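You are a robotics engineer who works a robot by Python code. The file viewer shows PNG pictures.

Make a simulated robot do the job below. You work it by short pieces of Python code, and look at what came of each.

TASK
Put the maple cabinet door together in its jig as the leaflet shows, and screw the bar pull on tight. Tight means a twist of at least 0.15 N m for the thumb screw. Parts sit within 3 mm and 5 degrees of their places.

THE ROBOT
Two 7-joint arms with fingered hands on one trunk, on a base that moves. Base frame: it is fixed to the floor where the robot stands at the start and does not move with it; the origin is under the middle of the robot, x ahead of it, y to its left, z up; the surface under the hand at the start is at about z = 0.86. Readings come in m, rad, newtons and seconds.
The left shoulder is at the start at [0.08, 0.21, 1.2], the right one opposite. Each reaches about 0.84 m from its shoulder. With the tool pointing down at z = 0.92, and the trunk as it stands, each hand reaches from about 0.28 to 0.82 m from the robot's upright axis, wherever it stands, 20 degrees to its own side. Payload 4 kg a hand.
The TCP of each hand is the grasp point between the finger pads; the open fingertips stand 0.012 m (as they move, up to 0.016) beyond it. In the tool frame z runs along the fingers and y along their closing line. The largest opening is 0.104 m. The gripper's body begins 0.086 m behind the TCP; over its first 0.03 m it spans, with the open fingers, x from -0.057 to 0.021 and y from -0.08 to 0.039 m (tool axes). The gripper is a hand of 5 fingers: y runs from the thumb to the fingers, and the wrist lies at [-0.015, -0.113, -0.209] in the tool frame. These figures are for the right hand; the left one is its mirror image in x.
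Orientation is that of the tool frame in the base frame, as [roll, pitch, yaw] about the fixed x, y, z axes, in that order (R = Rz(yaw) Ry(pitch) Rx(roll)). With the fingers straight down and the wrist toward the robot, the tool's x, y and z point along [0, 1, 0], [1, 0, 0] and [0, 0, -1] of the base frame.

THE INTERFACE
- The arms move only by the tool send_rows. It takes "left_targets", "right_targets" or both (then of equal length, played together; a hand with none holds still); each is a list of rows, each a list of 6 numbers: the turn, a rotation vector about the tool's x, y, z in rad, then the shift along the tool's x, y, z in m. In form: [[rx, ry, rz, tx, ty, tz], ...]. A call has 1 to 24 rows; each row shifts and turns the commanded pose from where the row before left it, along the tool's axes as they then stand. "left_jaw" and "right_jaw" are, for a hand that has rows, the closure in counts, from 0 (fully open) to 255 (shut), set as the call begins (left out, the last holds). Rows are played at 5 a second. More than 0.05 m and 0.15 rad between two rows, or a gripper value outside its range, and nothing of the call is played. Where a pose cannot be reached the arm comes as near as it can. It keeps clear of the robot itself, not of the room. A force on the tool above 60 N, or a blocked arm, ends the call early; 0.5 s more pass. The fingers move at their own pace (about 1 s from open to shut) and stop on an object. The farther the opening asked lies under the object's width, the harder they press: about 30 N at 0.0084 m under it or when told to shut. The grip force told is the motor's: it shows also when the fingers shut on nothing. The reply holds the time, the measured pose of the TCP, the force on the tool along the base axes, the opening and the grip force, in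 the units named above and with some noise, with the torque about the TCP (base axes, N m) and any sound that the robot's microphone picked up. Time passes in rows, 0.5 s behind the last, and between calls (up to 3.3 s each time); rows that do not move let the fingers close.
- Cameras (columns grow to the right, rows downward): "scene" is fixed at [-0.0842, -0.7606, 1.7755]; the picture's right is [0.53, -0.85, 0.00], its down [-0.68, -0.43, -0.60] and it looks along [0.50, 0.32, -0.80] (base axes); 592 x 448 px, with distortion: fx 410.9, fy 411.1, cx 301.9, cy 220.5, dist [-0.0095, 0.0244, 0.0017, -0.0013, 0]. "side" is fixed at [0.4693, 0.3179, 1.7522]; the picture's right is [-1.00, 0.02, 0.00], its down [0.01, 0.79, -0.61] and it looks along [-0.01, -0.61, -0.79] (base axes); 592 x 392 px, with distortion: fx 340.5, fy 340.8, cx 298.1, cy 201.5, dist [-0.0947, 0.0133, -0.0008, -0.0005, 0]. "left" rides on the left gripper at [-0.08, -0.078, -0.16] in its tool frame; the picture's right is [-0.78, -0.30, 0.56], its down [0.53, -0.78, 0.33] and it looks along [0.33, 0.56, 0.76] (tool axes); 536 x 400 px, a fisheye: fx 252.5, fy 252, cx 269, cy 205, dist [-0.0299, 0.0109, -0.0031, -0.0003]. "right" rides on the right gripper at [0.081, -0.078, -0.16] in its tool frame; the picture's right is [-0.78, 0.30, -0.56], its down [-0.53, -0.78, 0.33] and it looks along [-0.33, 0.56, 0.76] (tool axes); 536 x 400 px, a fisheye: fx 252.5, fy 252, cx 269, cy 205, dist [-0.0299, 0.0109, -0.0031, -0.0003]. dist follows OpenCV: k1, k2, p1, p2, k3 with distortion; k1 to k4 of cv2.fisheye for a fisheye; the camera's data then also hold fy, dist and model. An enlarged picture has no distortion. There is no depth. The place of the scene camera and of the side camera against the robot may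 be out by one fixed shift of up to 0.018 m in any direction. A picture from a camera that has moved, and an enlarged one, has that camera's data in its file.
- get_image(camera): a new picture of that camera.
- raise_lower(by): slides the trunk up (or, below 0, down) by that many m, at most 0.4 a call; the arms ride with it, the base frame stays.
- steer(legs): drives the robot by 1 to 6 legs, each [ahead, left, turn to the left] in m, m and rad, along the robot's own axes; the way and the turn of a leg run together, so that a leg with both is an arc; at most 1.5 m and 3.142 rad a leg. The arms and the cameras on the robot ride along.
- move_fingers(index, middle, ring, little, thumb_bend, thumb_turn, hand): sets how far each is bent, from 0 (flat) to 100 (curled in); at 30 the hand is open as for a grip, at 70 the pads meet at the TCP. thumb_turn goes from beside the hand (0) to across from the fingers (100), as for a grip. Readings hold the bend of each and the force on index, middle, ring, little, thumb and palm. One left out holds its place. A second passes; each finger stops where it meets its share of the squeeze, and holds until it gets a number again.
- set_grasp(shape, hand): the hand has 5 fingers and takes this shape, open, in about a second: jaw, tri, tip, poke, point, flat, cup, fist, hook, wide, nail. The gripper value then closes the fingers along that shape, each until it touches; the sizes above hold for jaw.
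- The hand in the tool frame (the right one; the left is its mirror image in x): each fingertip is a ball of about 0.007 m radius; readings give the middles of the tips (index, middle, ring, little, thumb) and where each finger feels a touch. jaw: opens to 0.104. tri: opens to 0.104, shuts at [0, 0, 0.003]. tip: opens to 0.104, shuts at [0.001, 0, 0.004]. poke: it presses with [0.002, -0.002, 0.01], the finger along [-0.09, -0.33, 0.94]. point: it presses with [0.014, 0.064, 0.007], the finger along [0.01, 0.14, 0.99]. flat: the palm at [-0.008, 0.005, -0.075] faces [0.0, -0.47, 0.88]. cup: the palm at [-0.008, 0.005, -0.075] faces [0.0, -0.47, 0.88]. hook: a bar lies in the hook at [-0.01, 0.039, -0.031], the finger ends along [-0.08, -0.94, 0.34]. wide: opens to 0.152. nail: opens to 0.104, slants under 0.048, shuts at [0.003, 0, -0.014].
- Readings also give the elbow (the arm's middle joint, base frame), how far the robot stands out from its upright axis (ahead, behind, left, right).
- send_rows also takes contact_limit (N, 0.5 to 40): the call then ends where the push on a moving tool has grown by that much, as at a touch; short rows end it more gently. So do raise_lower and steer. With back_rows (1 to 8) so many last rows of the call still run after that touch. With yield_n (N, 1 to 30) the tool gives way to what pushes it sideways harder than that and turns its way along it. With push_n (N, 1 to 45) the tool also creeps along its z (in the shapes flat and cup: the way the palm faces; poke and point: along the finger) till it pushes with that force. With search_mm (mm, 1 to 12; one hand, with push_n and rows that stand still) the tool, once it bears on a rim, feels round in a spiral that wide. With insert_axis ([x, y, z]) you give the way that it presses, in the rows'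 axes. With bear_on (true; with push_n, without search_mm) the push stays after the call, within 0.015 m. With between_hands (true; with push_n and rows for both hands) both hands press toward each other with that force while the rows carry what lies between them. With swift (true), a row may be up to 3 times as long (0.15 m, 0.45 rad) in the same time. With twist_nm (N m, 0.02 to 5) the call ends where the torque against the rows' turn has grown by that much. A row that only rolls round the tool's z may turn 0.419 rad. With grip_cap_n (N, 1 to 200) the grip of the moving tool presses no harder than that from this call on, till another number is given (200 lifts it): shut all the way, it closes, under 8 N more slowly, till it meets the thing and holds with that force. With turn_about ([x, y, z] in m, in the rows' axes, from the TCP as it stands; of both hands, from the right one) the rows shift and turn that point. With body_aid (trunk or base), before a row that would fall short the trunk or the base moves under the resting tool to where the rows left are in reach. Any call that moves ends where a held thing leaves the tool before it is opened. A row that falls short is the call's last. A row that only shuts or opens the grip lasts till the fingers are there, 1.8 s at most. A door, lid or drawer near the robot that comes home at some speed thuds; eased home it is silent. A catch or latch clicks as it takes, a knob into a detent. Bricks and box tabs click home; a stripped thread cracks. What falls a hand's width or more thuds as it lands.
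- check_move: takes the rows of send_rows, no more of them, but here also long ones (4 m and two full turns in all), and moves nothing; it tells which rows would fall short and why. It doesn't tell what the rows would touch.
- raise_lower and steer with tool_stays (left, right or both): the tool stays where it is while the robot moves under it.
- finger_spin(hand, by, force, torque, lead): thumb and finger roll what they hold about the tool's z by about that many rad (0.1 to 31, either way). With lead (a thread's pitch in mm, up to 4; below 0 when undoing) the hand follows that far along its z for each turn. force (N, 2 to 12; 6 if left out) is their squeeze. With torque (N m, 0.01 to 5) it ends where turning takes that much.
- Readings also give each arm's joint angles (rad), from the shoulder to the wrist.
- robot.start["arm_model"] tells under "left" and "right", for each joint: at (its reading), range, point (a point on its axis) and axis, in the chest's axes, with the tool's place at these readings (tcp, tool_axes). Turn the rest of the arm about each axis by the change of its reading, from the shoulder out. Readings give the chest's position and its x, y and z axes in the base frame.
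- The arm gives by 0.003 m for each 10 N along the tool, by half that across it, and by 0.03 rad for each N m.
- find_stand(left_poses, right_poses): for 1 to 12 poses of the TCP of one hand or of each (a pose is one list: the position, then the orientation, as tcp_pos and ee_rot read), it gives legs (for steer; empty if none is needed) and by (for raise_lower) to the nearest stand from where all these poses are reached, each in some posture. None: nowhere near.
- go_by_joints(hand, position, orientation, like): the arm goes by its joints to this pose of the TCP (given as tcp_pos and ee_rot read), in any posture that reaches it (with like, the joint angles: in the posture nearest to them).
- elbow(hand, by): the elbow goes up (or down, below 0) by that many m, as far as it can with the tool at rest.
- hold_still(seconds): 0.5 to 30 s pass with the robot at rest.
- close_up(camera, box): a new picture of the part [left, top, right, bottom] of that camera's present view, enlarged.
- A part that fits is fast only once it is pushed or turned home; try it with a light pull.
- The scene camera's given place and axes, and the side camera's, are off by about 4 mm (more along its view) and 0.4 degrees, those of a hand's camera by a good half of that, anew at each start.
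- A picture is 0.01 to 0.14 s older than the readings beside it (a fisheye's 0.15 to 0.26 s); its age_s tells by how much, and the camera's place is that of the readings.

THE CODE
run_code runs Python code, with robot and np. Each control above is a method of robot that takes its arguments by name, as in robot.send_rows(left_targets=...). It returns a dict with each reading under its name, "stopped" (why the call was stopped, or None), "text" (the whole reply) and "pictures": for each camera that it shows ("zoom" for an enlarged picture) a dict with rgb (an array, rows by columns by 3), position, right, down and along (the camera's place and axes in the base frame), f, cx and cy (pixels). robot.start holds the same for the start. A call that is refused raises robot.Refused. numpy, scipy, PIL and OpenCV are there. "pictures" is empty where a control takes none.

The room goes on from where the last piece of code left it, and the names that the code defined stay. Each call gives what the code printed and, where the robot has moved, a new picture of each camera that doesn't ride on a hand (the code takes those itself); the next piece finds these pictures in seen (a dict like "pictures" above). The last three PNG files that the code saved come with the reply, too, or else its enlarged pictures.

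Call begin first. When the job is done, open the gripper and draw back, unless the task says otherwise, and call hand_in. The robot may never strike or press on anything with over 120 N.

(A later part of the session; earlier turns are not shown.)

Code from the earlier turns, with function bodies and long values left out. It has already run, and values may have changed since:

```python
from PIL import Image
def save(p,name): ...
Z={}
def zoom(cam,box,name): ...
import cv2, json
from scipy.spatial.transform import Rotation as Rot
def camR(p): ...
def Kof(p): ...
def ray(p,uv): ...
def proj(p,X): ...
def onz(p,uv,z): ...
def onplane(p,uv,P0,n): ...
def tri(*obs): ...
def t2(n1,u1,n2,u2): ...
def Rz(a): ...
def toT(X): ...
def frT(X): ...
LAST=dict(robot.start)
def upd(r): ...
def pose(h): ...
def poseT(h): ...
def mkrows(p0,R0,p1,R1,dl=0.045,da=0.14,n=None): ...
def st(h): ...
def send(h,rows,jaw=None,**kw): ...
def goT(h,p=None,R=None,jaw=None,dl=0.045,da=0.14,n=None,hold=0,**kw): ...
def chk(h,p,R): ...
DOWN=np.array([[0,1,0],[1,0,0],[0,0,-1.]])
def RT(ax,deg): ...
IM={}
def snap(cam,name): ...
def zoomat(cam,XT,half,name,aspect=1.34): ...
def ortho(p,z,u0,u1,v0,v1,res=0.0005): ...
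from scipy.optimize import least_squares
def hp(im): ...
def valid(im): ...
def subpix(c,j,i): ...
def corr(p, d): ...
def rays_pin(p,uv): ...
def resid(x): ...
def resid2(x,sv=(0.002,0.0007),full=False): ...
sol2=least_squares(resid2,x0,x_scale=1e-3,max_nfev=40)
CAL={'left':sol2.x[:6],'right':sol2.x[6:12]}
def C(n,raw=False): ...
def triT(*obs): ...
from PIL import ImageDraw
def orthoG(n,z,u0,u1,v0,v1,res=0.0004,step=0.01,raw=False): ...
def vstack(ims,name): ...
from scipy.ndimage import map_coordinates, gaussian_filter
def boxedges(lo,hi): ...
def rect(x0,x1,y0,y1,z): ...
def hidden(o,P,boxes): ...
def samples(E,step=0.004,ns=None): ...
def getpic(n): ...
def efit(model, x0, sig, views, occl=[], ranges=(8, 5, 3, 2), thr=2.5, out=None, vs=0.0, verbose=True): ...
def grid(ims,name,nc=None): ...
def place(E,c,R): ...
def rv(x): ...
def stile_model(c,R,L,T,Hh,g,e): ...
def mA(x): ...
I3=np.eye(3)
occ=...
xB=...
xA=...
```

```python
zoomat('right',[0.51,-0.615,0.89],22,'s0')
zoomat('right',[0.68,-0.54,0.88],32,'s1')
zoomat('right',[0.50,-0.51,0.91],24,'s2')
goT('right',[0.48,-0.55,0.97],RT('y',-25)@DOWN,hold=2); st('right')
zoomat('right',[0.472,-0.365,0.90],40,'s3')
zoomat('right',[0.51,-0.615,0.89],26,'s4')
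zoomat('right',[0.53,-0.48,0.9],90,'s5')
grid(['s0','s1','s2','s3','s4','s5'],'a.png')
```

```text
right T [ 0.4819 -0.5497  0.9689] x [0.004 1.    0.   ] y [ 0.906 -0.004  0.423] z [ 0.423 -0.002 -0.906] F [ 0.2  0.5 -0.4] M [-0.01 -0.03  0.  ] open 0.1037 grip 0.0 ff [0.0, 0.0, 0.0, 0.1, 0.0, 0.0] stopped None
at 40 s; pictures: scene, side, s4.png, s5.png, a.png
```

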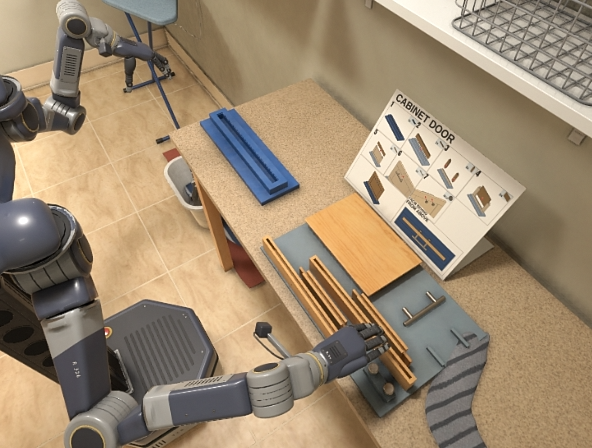

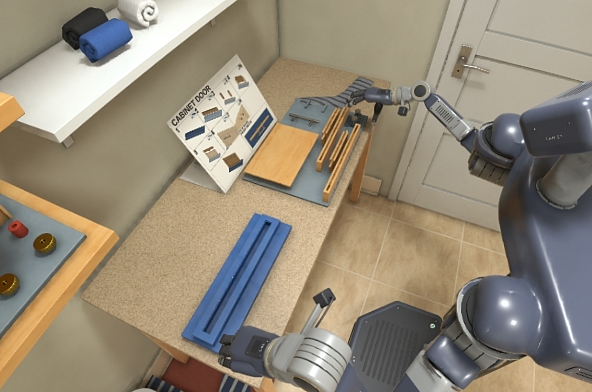

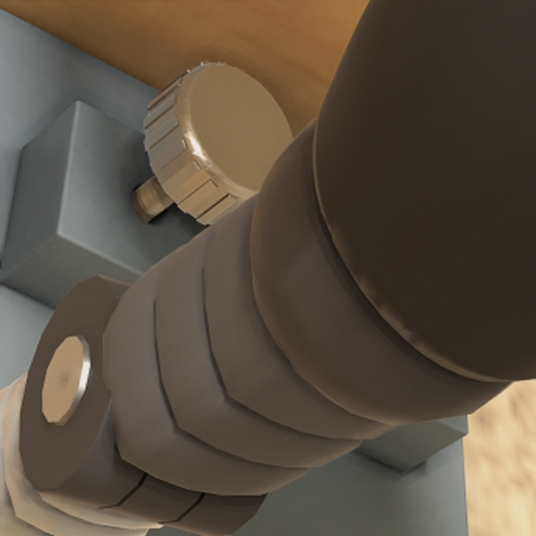

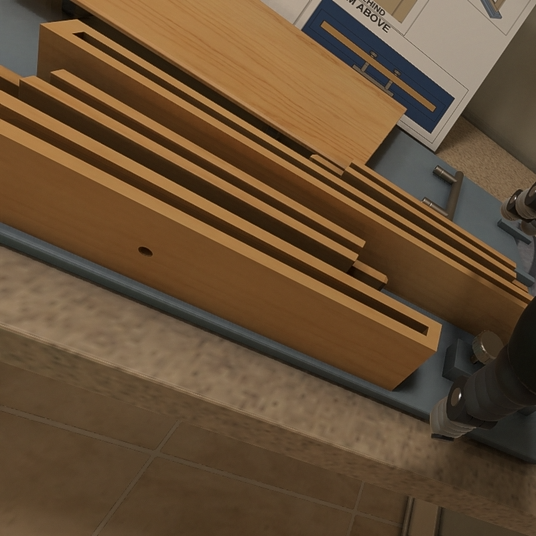

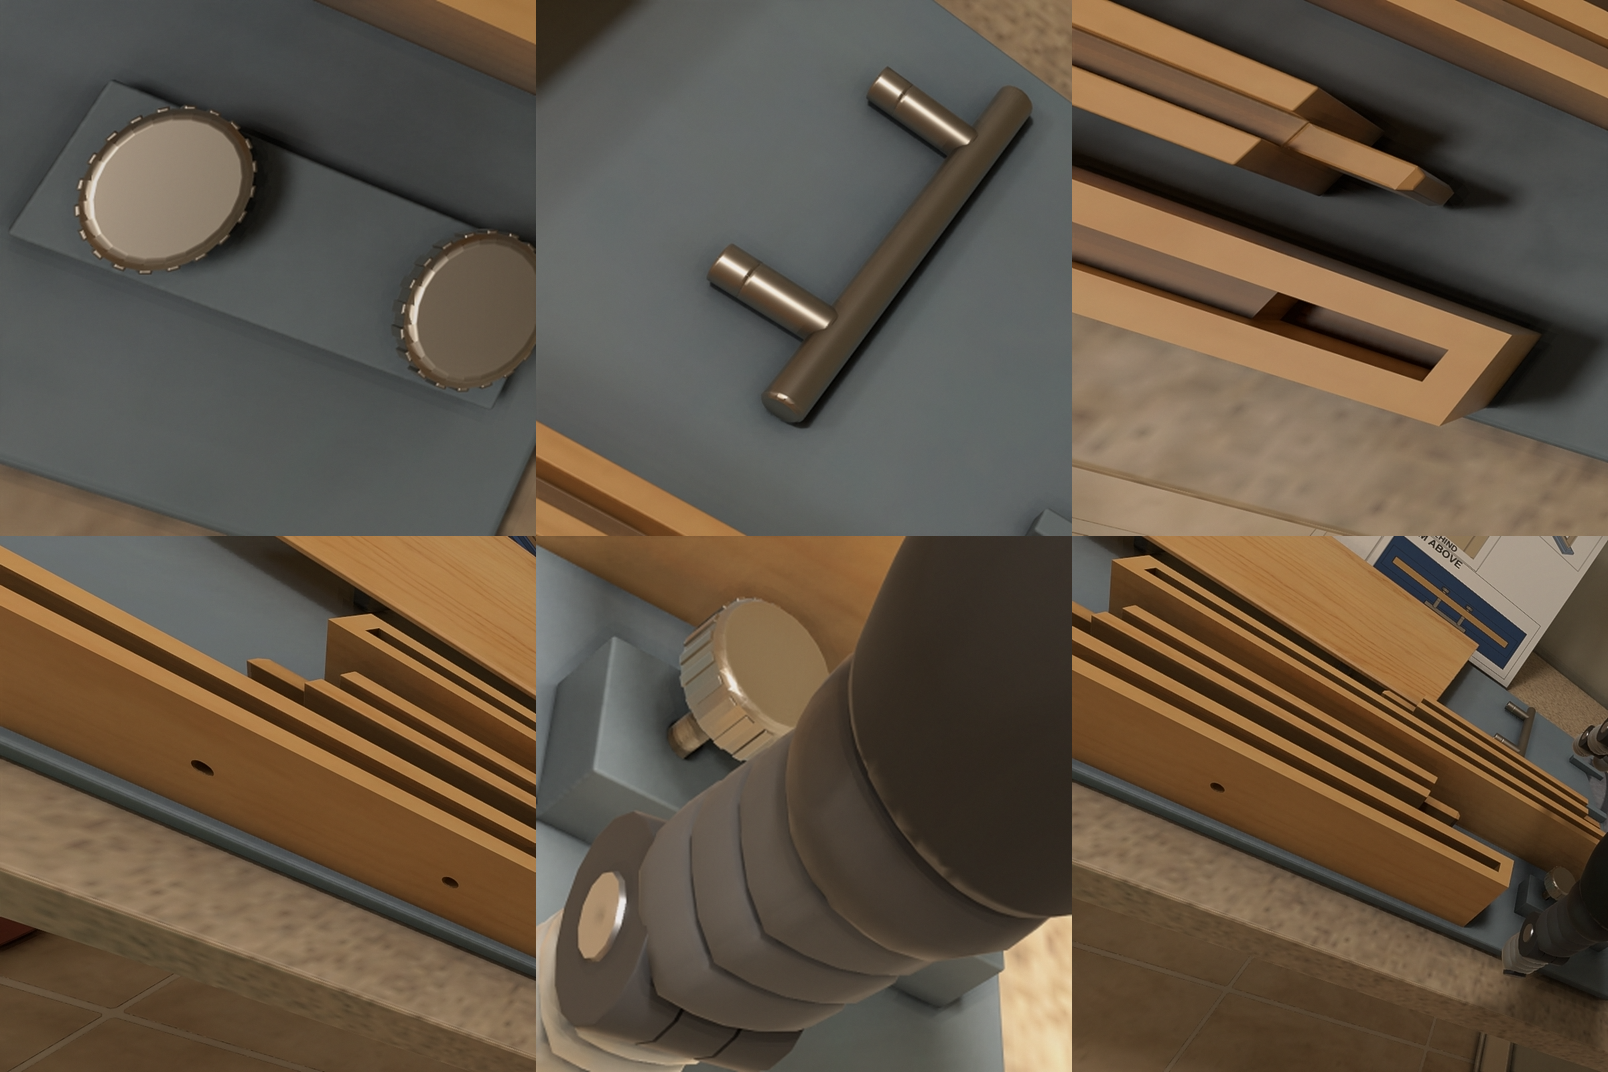

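```python
# jig frame: origin at the middle of the slot's top, y along the slot
def jig_model(c,R,sw,sl,tw,tl,th,bw,bl,bh):
    lo1,hi1=[-tw/2,-tl/2,-th],[tw/2,tl/2,0]; lo2,hi2=[-bw/2,-bl/2,-th-bh],[bw/2,bl/2,-th]
    E=boxedges(lo1,hi1)+rect(-bw/2,bw/2,-bl/2,bl/2,-th)+rect(-sw/2,sw/2,-sl/2,sl/2,0)
    return place(E,c,R),[(c,R,lo1,hi1),(c,R,lo2,hi2)]
print('slot rb',triT(('cr3',(332,207)),('cr4',(301,229)),('cr2',(351,233)),('cl3',(244,194)),('cl4',(261,224))))
print('base rb',triT(('cr3',(369,184)),('cr4',(367,195)),('cr2',(405,171)),('cl3',(270,132)),('cl4',(252,169))))
print('top rf',triT(('cr3',(337,288)),('cr4',(298,297)),('cl3',(312,236)),('cl4',(322,267))))
zoomat('right',[0.70,-0.3,0.89],70,'s6')
grid(['cl5','cr0','s6'],'a.png')
```

```text
slot rb (array([ 0.6166, -0.0255,  0.907 ]), array([1.1, 0.9, 0.8, 0.5, 1.9]))
base rb (array([ 0.6709, -0.0518,  0.8809]), array([1.4, 1.3, 1.1, 1.2, 2.6]))
top rf (array([ 0.5765, -0.0432,  0.9052]), array([0.5, 1.5, 1.2, 1.4]))
at 40 s; pictures: s6.png, a.png
```

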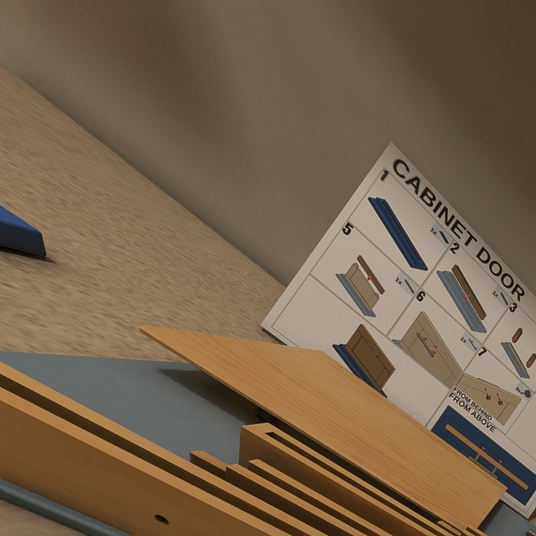

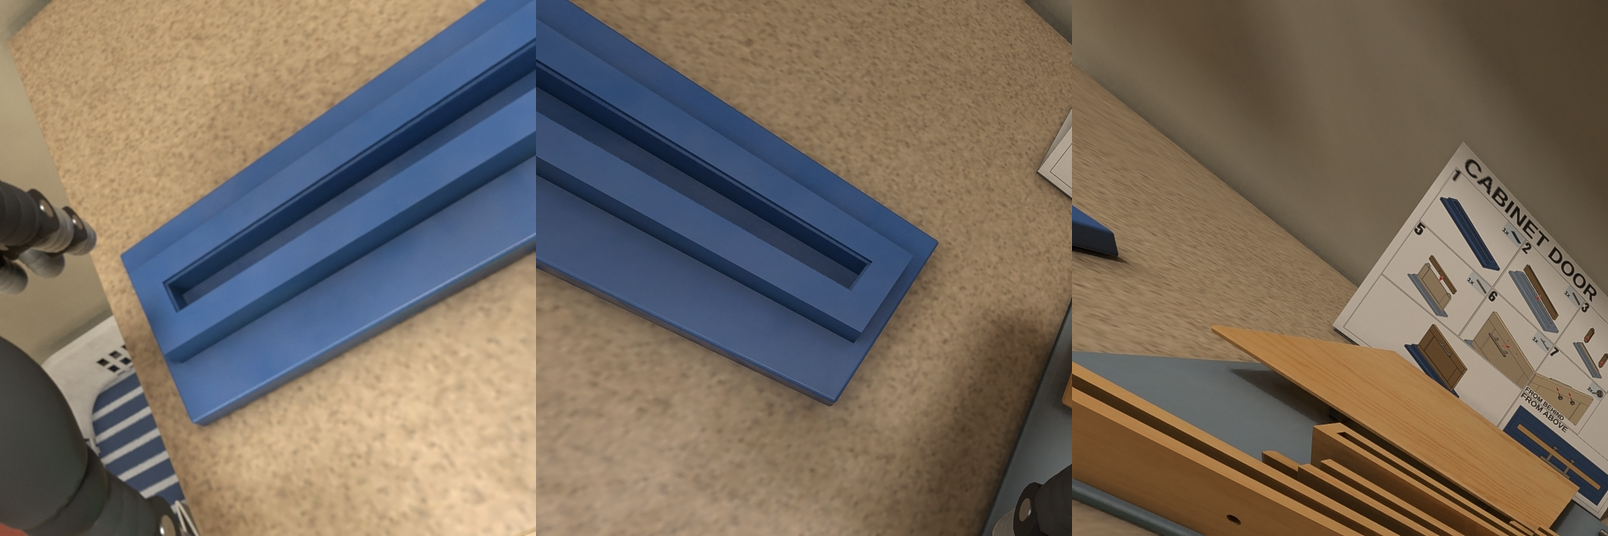

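```python
print(toT(onz(C('cl5'),(162,281),0.906)),toT(onz(C('cl5'),(178,312),0.906)),toT(onz(C('cl5'),(121,257),0.88)))
def mJ(x): return jig_model(x[:3],Rz(x[3]),*x[4:],0.018)
xJ=efit(mJ,[0.605,0.156,0.906,0.0,0.023,0.363,0.06,0.40,0.026,0.13,0.416],[.003,.003,.002,.01,.002,.004,.003,.004,.003,.003,.004],['cl5','cl0','cl4','cr0','cr2','cr4'],vs=0.0007,out='a.png')
# rail frame: x thickness, y length, z toward the groove side; origin at the middle of the grooved face
def rail_model(c,R,L=0.156,T=0.019,Hh=0.052,g=0.0065,tl=0.022,tt=0.0058,z1=0.0105,z2=0.0435):
    lo,hi=[-T/2,-L/2,-Hh],[T/2,L/2,0]; E=[]
    for a,b in boxedges(lo,hi):
        if a[0]!=b[0] and a[2]==0: continue
        E.append((a,b))
    E+=rect(-g/2,g/2,-L/2,L/2,0)[1::2]
    B=[(c,R,lo,hi)]
    for s in(-1,1):
        ys=sorted([s*L/2,s*(L/2+tl)]); l2,h2=[-tt/2,ys[0],-z2],[tt/2,ys[1],-z1]; B.append((c,R,l2,h2))
        for xx in(-tt/2,tt/2):
            for zz in(-z1,-z2): E.append((np.array([xx,s*(L/2+0.001),zz]),np.array([xx,s*(L/2+tl-0.003),zz])))
        for xx in(-tt/2+.0013,tt/2-.0013): E.append((np.array([xx,s*(L/2+tl),-z1-0.002]),np.array([xx,s*(L/2+tl),-z2+0.002])))
    return place(E,c,R),B
def mR(x): return rail_model(x[:3],Rz(x[3]),*x[4:])
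occ2=mA(xA)[1]+mA(xB)[1]
sg=[.003,.003,.002,.02,.003,.001,.001,.001,.003,.001,.002,.002]
xR1=efit(mR,[0.5115,-0.4055,0.926,0,0.156,0.019,0.052,0.0065,0.023,0.0058,0.0105,0.0435],sg,['p0','p1','p2','s2','s3','s5'],occ2,vs=0.0007,out='b.png')
xR2=efit(mR,[0.583,-0.526,0.926,0.0,0.156,0.019,0.052,0.0065,0.023,0.0058,0.0105,0.0435],sg,['p1','p2','s5'],occ2,vs=0.0007,out='c.png')
```

```text
[0.6167 0.3386 0.906 ] [0.593  0.3377 0.906 ] [0.6679 0.3663 0.88  ]
n 1143 med px 0.22 x [0.6051 0.1567 0.9064 0.0057 0.023  0.3603 0.0602 0.3989 0.0242 0.1287 0.4184] ('shifts', array([ 0.6, -0. ,  0. , -0.2,  0.3, -0.3, -1.2,  0. , -0.8, -0.3, -0.7,  0.1,  0.2, -0.3,  1. ,  0.8,  0.8, -0. ]))
n 845 med px 0.28 x [ 0.5114 -0.4063  0.924   0.0054  0.1547  0.0189  0.052   0.0068  0.0247  0.0062  0.0109  0.0425] ('shifts', array([-0.5, -0.1, -0.2,  0.1, -0.4, -0.5,  0.5,  0.2,  0.1,  0.5,  0.5,  0.6, -0.2, -0.1, -0.4, -0.4, -0.1,  0.1]))
n 508 med px 0.23 x [ 0.5841 -0.5259  0.9249  0.0068  0.1558  0.019   0.051   0.0068  0.0243  0.0059  0.0108  0.0432] ('shifts', array([-0.1,  0.2, -0.2,  0.5,  0.7,  0.3, -0.3, -0.8, -0.3]))
at 40 s; pictures: a.png, b.png, c.png
```

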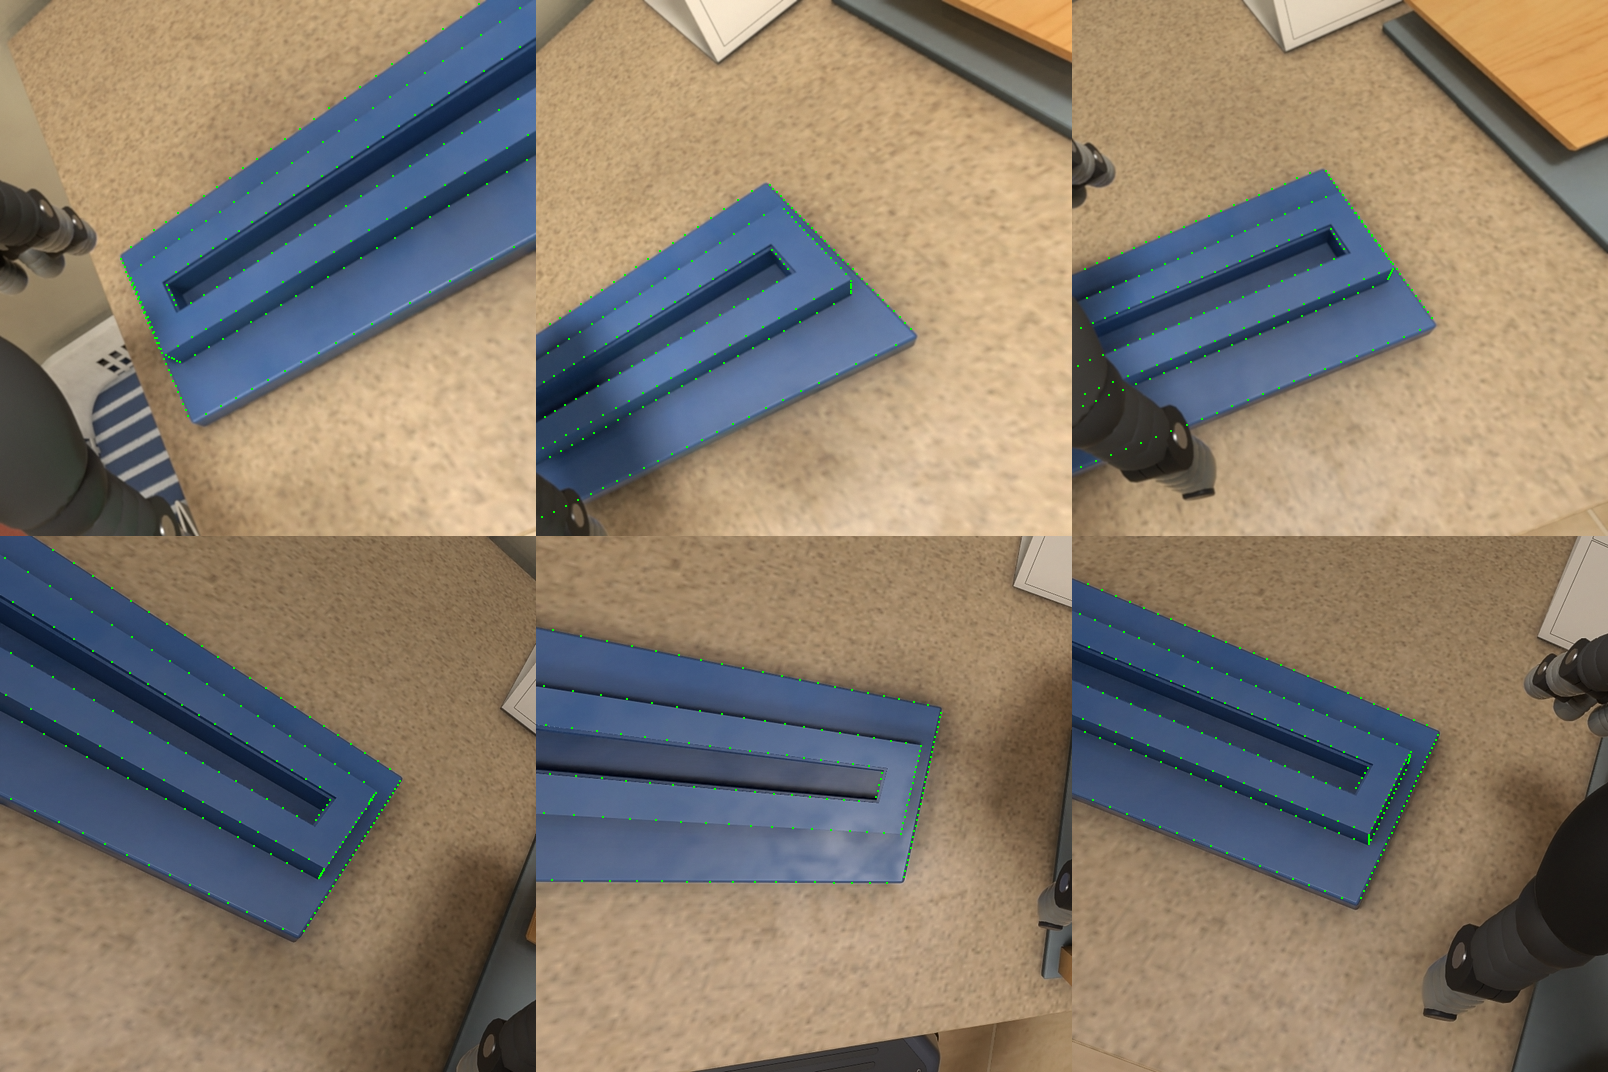

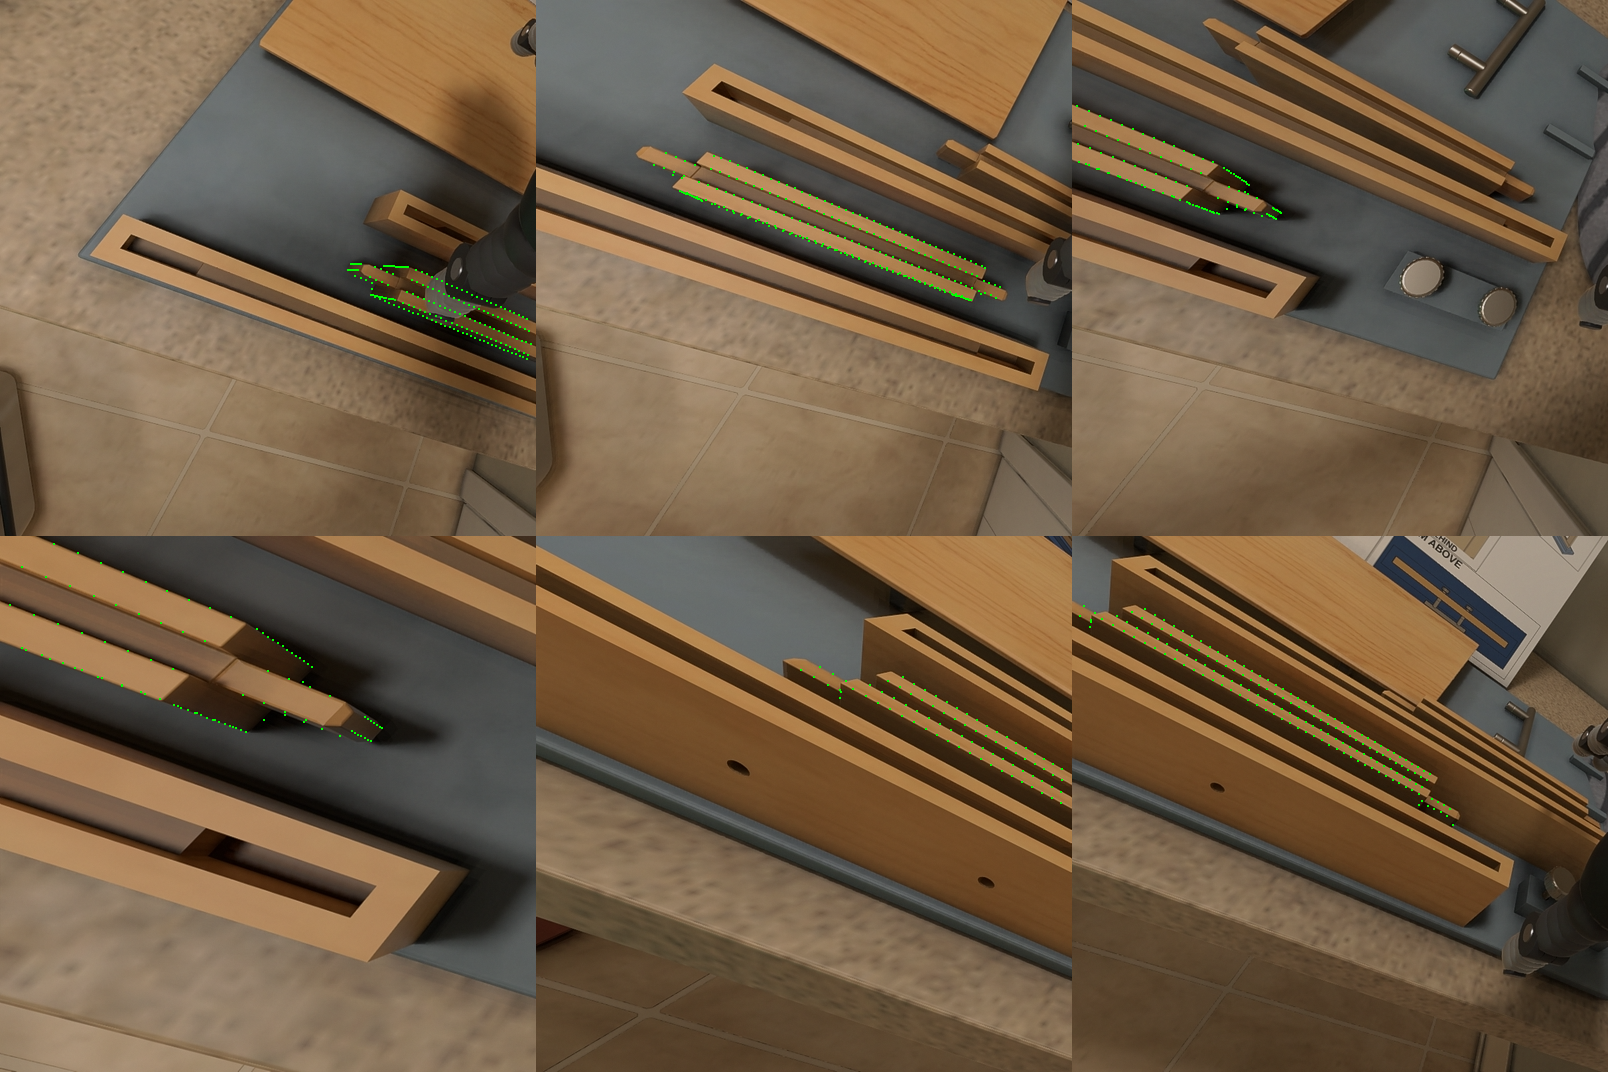

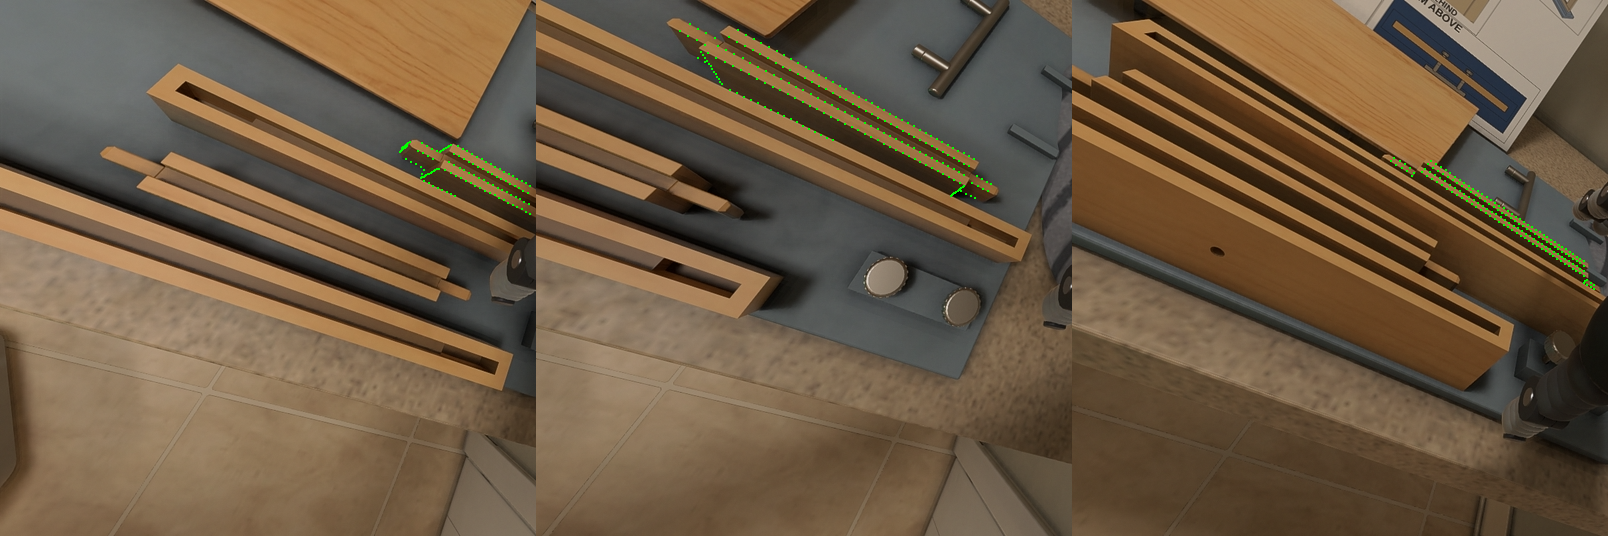

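```python
import time
goT('right',[0.50,-0.30,1.06],DOWN)
goT('right',[0.55,-0.05,1.08],RT('x',0)@DOWN)
OP=[]
for j in (60,120,150,180,210,255):
    send('right',[[0.]*6],jaw=j); OP.append((j,LAST['right_opening'])); print(j,LAST['right_opening'],LAST['right_grasp_force'],LAST['right_fingertips'],LAST['right_bend'])
send('right',[[0.]*6],jaw=180)
goT('left',[0.60,0.30,1.0],RT('x',-30)@DOWN,hold=2); st('left'); st('right')
zoomat('left',[0.53,-0.05,1.14],50,'h0')
```

```text
60 0.079 0.0 [[0.0055, 0.0467, 0.0047], [-0.0111, 0.0468, 0.0038], [-0.0261, 0.0477, 0.0001], [-0.0426, 0.0453, -0.0131], [0.0005, -0.048, 0.0024]] [40.0, 39.0, 39.0, 42.0, 39.0, 99.0]
120 0.054 0.0 [[0.0056, 0.0343, 0.0037], [-0.0113, 0.0352, 0.0036], [-0.0269, 0.0352, -0.0001], [-0.0423, 0.0378, -0.0114], [-0.0002, -0.0354, 0.0031]] [49.0, 49.0, 49.0, 48.0, 49.0, 100.0]
150 0.042 0.1 [[0.0058, 0.0282, 0.0036], [-0.0112, 0.0283, 0.0033], [-0.0268, 0.0297, -0.0002], [-0.0426, 0.0314, -0.0113], [0.0, -0.0293, 0.0032]] [54.0, 53.0, 53.0, 53.0, 54.0, 100.0]
180 0.0283 0.0 [[0.0051, 0.0221, 0.0044], [-0.0105, 0.0217, 0.0047], [-0.0275, 0.0223, 0.0004], [-0.0432, 0.0252, -0.0121], [0.0, -0.0209, 0.0029]] [58.0, 58.0, 58.0, 58.0, 60.0, 100.0]
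210 0.0178 0.0 [[0.0064, 0.0163, 0.0038], [-0.0112, 0.0171, 0.0038], [-0.0273, 0.0177, -0.0005], [-0.0431, 0.0186, -0.0119], [0.0001, -0.0164, 0.0032]] [63.0, 63.0, 63.0, 62.0, 63.0, 100.0]
255 0.0 30.0 [[0.0062, 0.0044, 0.0041], [-0.0112, 0.0023, 0.0033], [-0.0276, 0.0043, 0.0012], [-0.0434, 0.0051, -0.0125], [-0.0005, -0.005, 0.0019]] [70.0, 71.0, 71.0, 71.0, 71.0, 100.0]
left T [0.5987 0.2988 1.0008] x [-0.004  0.866 -0.5  ] y [ 1.    -0.    -0.007] z [-0.007 -0.5   -0.866] F [-0.5  0.1  0.2] M [-0.    0.01  0.  ] open 0.1037 grip 0.0 ff [0.0, 0.0, 0.1, 0.0, 0.0, 0.0] stopped None
right T [ 0.5523 -0.0474  1.0799] x [-0.005  1.     0.001] y [1.    0.005 0.001] z [ 0.001  0.001 -1.   ] F [ 0.4  0.2 -0.2] M [-0.02  0.   -0.01] open 0.0317 grip 0.1 ff [0.0, 0.1, 0.0, 0.0, 0.0, 0.1] stopped None
at 55 s; pictures: scene, side, h0.png
```

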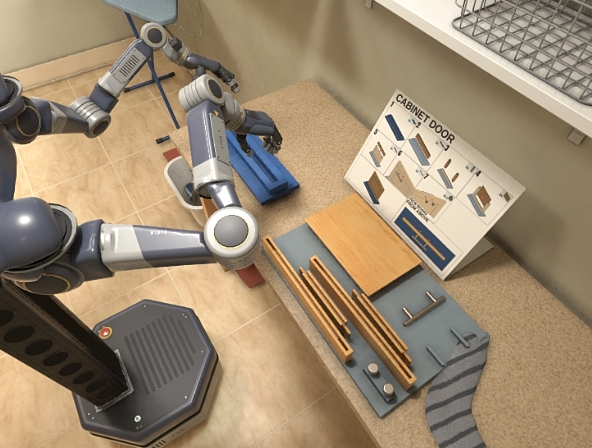

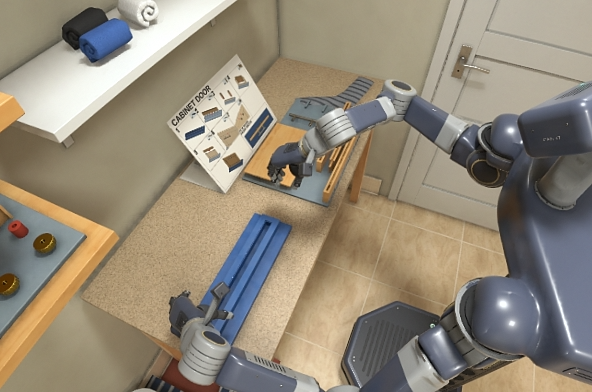

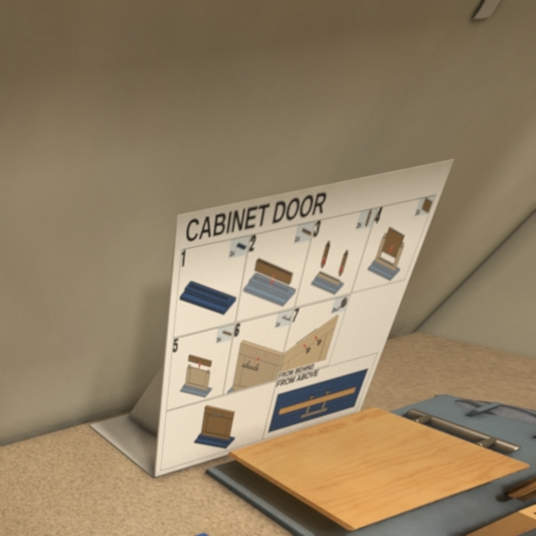

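```python
R=RT('z',-70)@RT('y',-35)@DOWN
print(chk('left',[0.62,0.18,1.02],R)['text'])
goT('left',[0.62,0.18,1.02],R,hold=2); st('left')
zoomat('left',[0.53,-0.05,1.14],70,'h0')
def orthoP(n,P0,ea,eb,a0,a1,b0,b1,res=0.0003,step=0.01,raw=False,dots=True):
    # picture of the plane P0+a*ea+b*eb (table frame); a to the right, b upward
    a=np.arange(a0,a1,res); b=np.arange(b1,b0,-res); BB,AA=np.meshgrid(b,a,indexing='ij')
    P=np.array(P0)+AA.reshape(-1,1)*np.array(ea)+BB.reshape(-1,1)*np.array(eb)
    p=C(n,raw) if isinstance(n,str) else n
    uv=proj(p,frT(P)).astype(np.float32).reshape(AA.shape+(2,))
    im=Image.fromarray(cv2.remap(np.asarray(p['rgb']),uv[...,0],uv[...,1],cv2.INTER_CUBIC)); d=ImageDraw.Draw(im)
    As=np.arange(np.ceil(a0/step-1e-6)*step,a1,step); Bs=np.arange(np.ceil(b0/step-1e-6)*step,b1,step)
    k=max(1,int(np.ceil(34/(step/res))))
    for bb in Bs:
        y=(b1-bb)/res; d.text((2,y-5),'%.0f'%(bb*1000),fill=(0,255,0))
        if dots:
          for aa in As:
            x=(aa-a0)/res; d.point([(x,y),(x-1,y),(x+1,y),(x,y-1),(x,y+1)],fill=(0,255,0))
    for aa in As[::k]:
        x=(aa-a0)/res; d.line([(x,0),(x,6)],fill=(0,255,0)); d.text((x-8,8),'%.0f'%(aa*1000),fill=(0,255,0))
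    return im
p,R=poseT('right')
orthoP('h0',p,R[:,1],-R[:,2],-0.13,0.08,-0.03,0.2).save('a.png')
```

```text
every row is in reach
left fingertips at the last pose, as now bent (base frame): [[0.628, -0.14, 1.049], [0.645, -0.143, 1.048], [0.662, -0.143, 1.052], [0.678, -0.13, 1.066], [0.642, -0.044, 0.982]]
left T [0.6194 0.1803 1.0183] x [0.94  0.341 0.001] y [ 0.279 -0.772  0.572] z [ 0.196 -0.537 -0.82 ] F [ 0.1  0.6 -0.6] M [-0.02 -0.01  0.  ] open 0.1037 grip 0.1 ff [0.1, 0.0, 0.0, 0.1, 0.1, 0.1] stopped None
at 57 s; pictures: scene, side, h0.png, a.png
```

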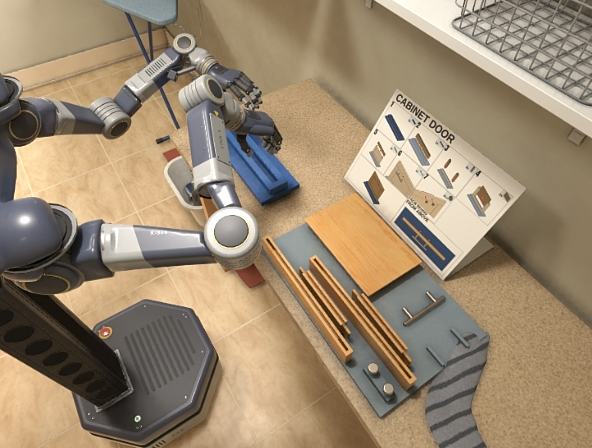

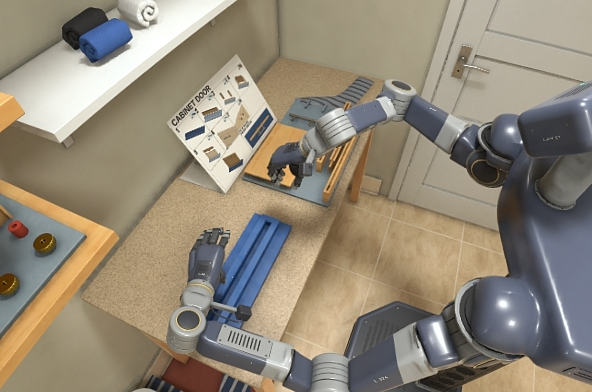

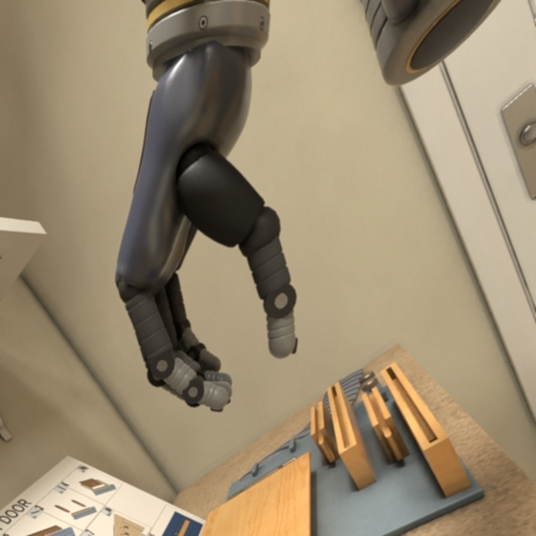

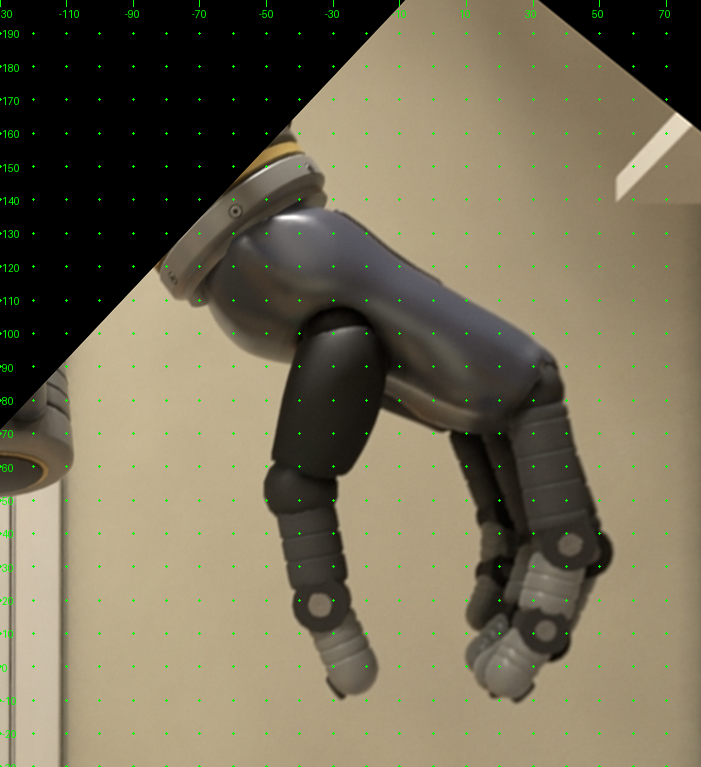

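```python
def goP(h,p,R=None,it=3,tol=0.0005,tola=0.003,**kw):
    p=np.array(p,float); R=poseT(h)[1] if R is None else R
    r=goT(h,p,R,**kw)
    kw.pop('n',None); kw.pop('jaw',None)
    for i in range(it):
        if LAST['stopped']: break
        p0,R0=poseT(h)
        if np.linalg.norm(p0-p)<tol and np.linalg.norm(Rot.from_matrix(R0.T@R).as_rotvec())<tola: break
        r=goT(h,p,R,**kw)
    return r
def jawfor(w): return int(round(np.clip((0.104-w)/0.104*255-2,0,255)))
goT('left',[0.50,0.36,1.05],DOWN)
RA=Rz(xA[3]); eA=RA[:,1]
g=xA[:3]+eA*0.163; g[2]=0.913; print(g)
goT('right',[0.55,-0.30,1.03],DOWN,jaw=180)
goP('right',g+[0,0,0.04],RA@DOWN); st('right'); print(LAST['right_fingertips'])
zoomat('right',g,45,'g0')
x=efit(mA,np.r_[xA],[.002,.002,.001,.005,1e-5,1e-5,1e-5,1e-5,1e-5],['g0'],mR(xR1)[1],out='a.png')
```

```text
[ 0.549  -0.3179  0.913 ]
right T [ 0.5502 -0.3173  0.9525] x [-0.016  1.    -0.001] y [ 1.     0.016 -0.005] z [-0.005 -0.001 -1.   ] F [-1.2 -0.7  0. ] M [-0.02  0.    0.04] open 0.0317 grip 0.0 ff [0.1, 0.1, 0.0, 0.0, 0.1, 0.1] stopped None
[[0.0061, 0.0216, 0.0036], [-0.011, 0.0213, 0.0036], [-0.0274, 0.0221, -0.0001], [-0.0425, 0.0245, -0.0123], [0.0005, -0.0231, 0.0031]]
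n 57 med px 0.23 x [ 0.5522 -0.4814  0.9248  0.0208  0.3589  0.019   0.0515  0.0065  0.0079]
at 66 s; pictures: scene, side, g0.png, a.png
```

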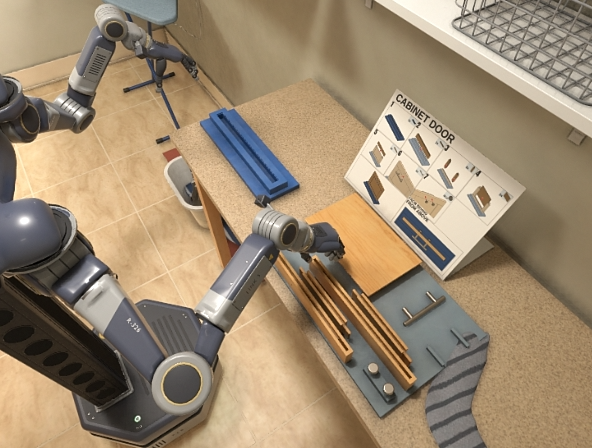

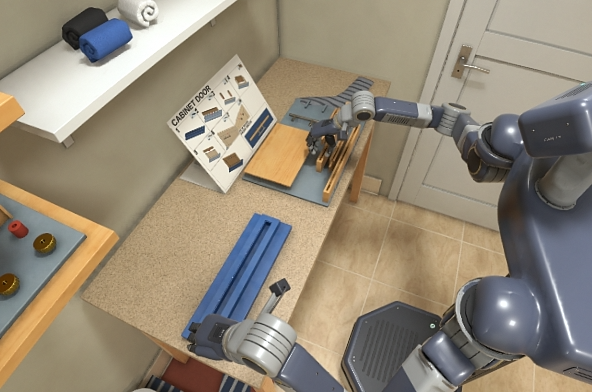

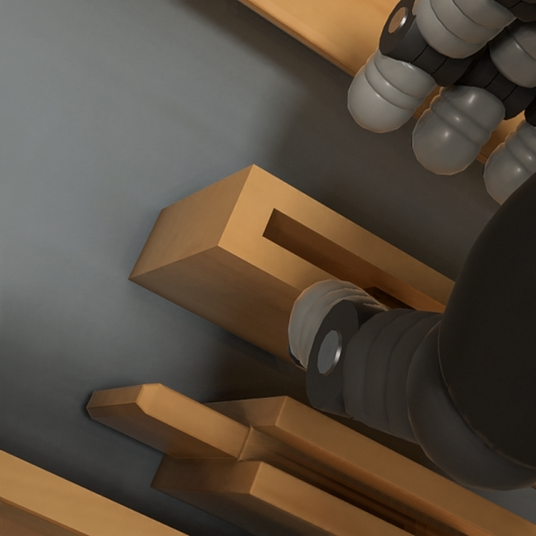

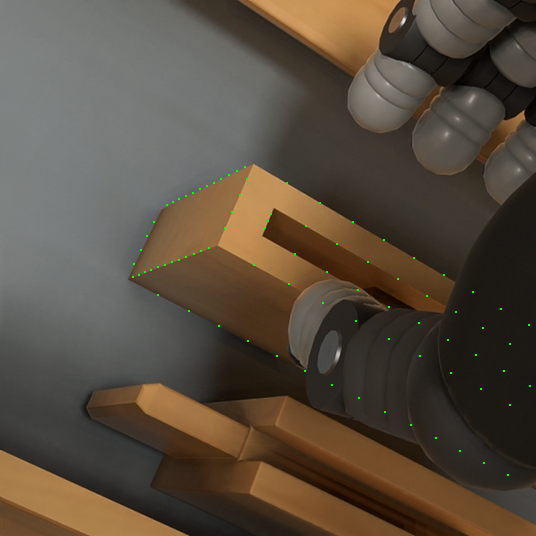

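```python
goT('right',g+[0,0,0.002],RA@DOWN,dl=0.01,contact_limit=4); st('right')
if not LAST['stopped']:
    send('right',[[0.]*6]*2,jaw=255,grip_cap_n=15); st('right'); print(LAST['right_fingertips'])
zoomat('right',g,60,'g0')
```

```text
right T [ 0.5491 -0.317   0.9144] x [-0.026  1.    -0.005] y [1.    0.026 0.002] z [ 0.002 -0.005 -1.   ] F [-0.1 -0.2  0.3] M [0.01 0.04 0.01] open 0.0317 grip 0.2 ff [0.0, 0.0, 0.1, 0.1, 0.0, 0.0] stopped None
right T [ 0.5484 -0.3175  0.9163] x [-0.028  1.    -0.006] y [1.    0.028 0.002] z [ 0.002 -0.006 -1.   ] F [ 0.5 -0.3  0.9] M [-0.   -0.01  0.1 ] open 0.0126 grip 14.7 ff [6.0, 4.8, 2.4, 0.2, 13.6, 0.0] stopped None
[[0.0064, 0.0117, 0.0043], [-0.0107, 0.0116, 0.0038], [-0.0259, 0.0117, 0.0014], [-0.0425, 0.0091, -0.0133], [0.0003, -0.0167, 0.0031]]
at 69 s; pictures: scene, side, g0.png
```

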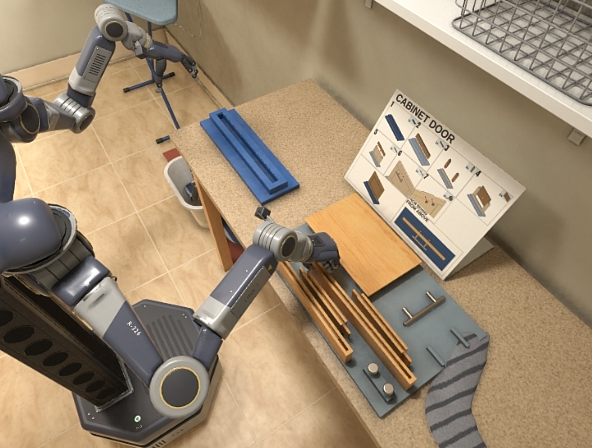

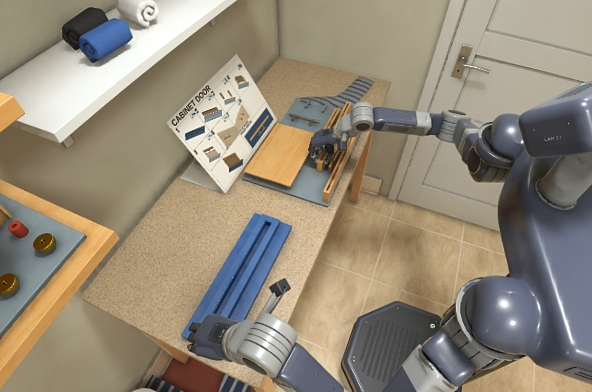

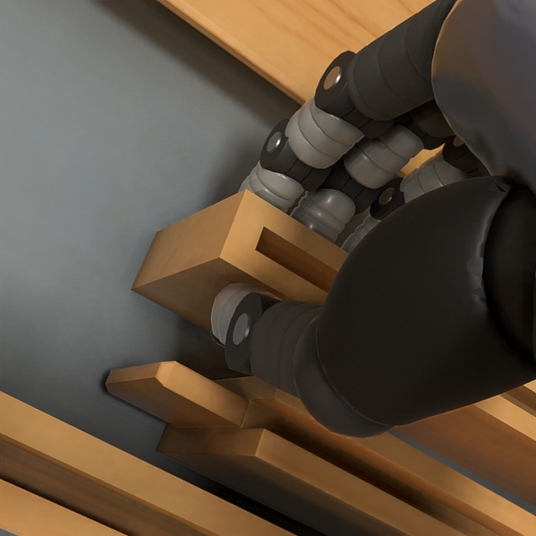

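```python
p,R=poseT('right')
goT('right',p+eA*0.10+[0,0,0.000],R,dl=0.01,contact_limit=8); st('right')
if not LAST['stopped']:
    goT('right',p+eA*0.205,R,dl=0.01,contact_limit=8); st('right')
send('right',[[0.]*6]*2,jaw=165); 
p,R=poseT('right'); goT('right',p+[0,0,0.05],R,dl=0.015)
goT('right',[0.56,-0.30,1.0],DOWN,hold=1)
zoomat('right',[0.55,-0.2,0.91],90,'g1')
x0=xA.copy(); x0[:3]+=eA*0.205; x0[2]=0.9255
xA2=efit(mA,x0,[.003,.003,.001,.02,1e-5,1e-5,1e-5,1e-5,1e-5],['g1'],mR(xR1)[1],ranges=(14,8,5,3,2),out='a.png')
```

```text
right T [ 0.5475 -0.2199  0.9159] x [-0.026  1.    -0.006] y [1.    0.026 0.002] z [ 0.002 -0.006 -1.   ] F [ 0.9 -0.8 -0.8] M [ 0.04  0.02 -0.02] open 0.0112 grip 15.3 ff [6.8, 5.5, 1.7, 0.0, 13.9, 0.0] stopped None
right T [ 0.5444 -0.1117  0.9156] x [-0.027  1.    -0.006] y [1.    0.027 0.002] z [ 0.002 -0.006 -1.   ] F [-0.2 -0.8 -2.1] M [ 0.04  0.01 -0.01] open 0.0118 grip 14.9 ff [6.6, 5.8, 1.8, 0.0, 14.2, 0.1] stopped None
n 158 med px 0.18 x [ 0.5445 -0.2759  0.9247 -0.0205  0.3589  0.019   0.0515  0.0065  0.0079]
at 85 s; pictures: scene, side, g1.png, a.png
```

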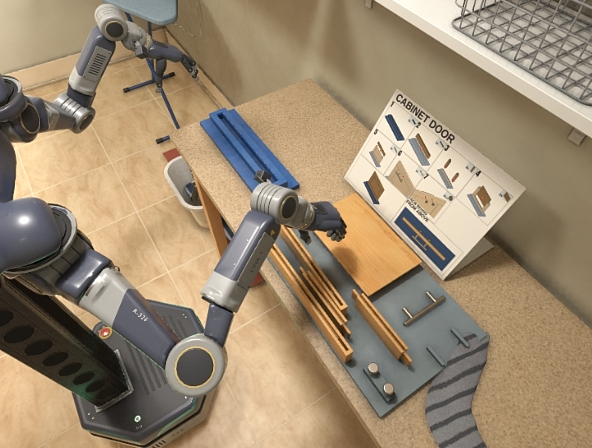

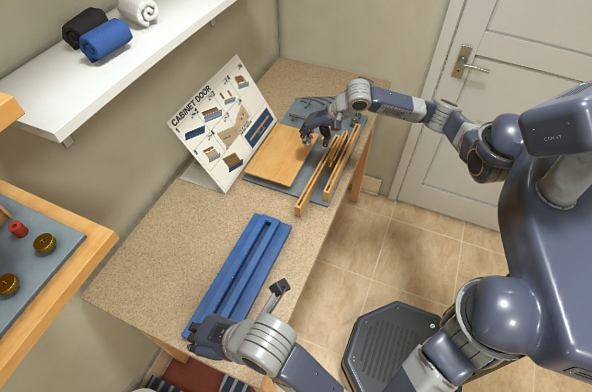

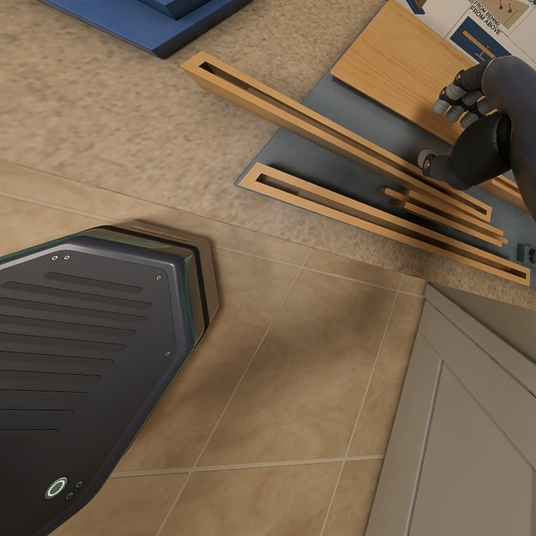

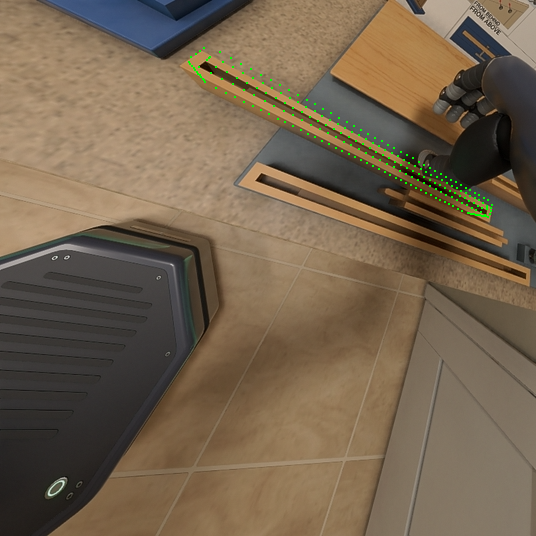

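```python
def zs(cam,pts,half,name):
    out=[]
    for i,X in enumerate(pts):
        zoomat(cam,X,half,name+'_%d'%i,aspect=1.0); out.append(name+'_%d'%i)
    return out
a=toT(onz(C('g1'),(181,67),0.9255)); b=toT(onz(C('g1'),(491,221),0.9255)); print(a,b)
yaw=np.arctan2(-(a-b)[0],(a-b)[1]); c=(a+b)/2+Rz(yaw)[:,0]*0.0095
vs_=zs('right',[c+[0,0.15,0],c+[0,0.04,0],c+[0,-0.12,0]],45,'g2')
x0=xA.copy(); x0[:3]=c; x0[3]=yaw
xA2=efit(mA,x0,[.003,.003,.001,.02,1e-5,1e-5,1e-5,1e-5,1e-5],vs_,mR(xR1)[1],out='a.png')
```

```text
[ 0.5319 -0.0982  0.9255] [ 0.5273 -0.4575  0.9255]
n 195 med px 0.25 x [ 0.538  -0.276   0.925  -0.021   0.3589  0.019   0.0515  0.0065  0.0079]
at 85 s; pictures: g2_1.png, g2_2.png, a.png
```

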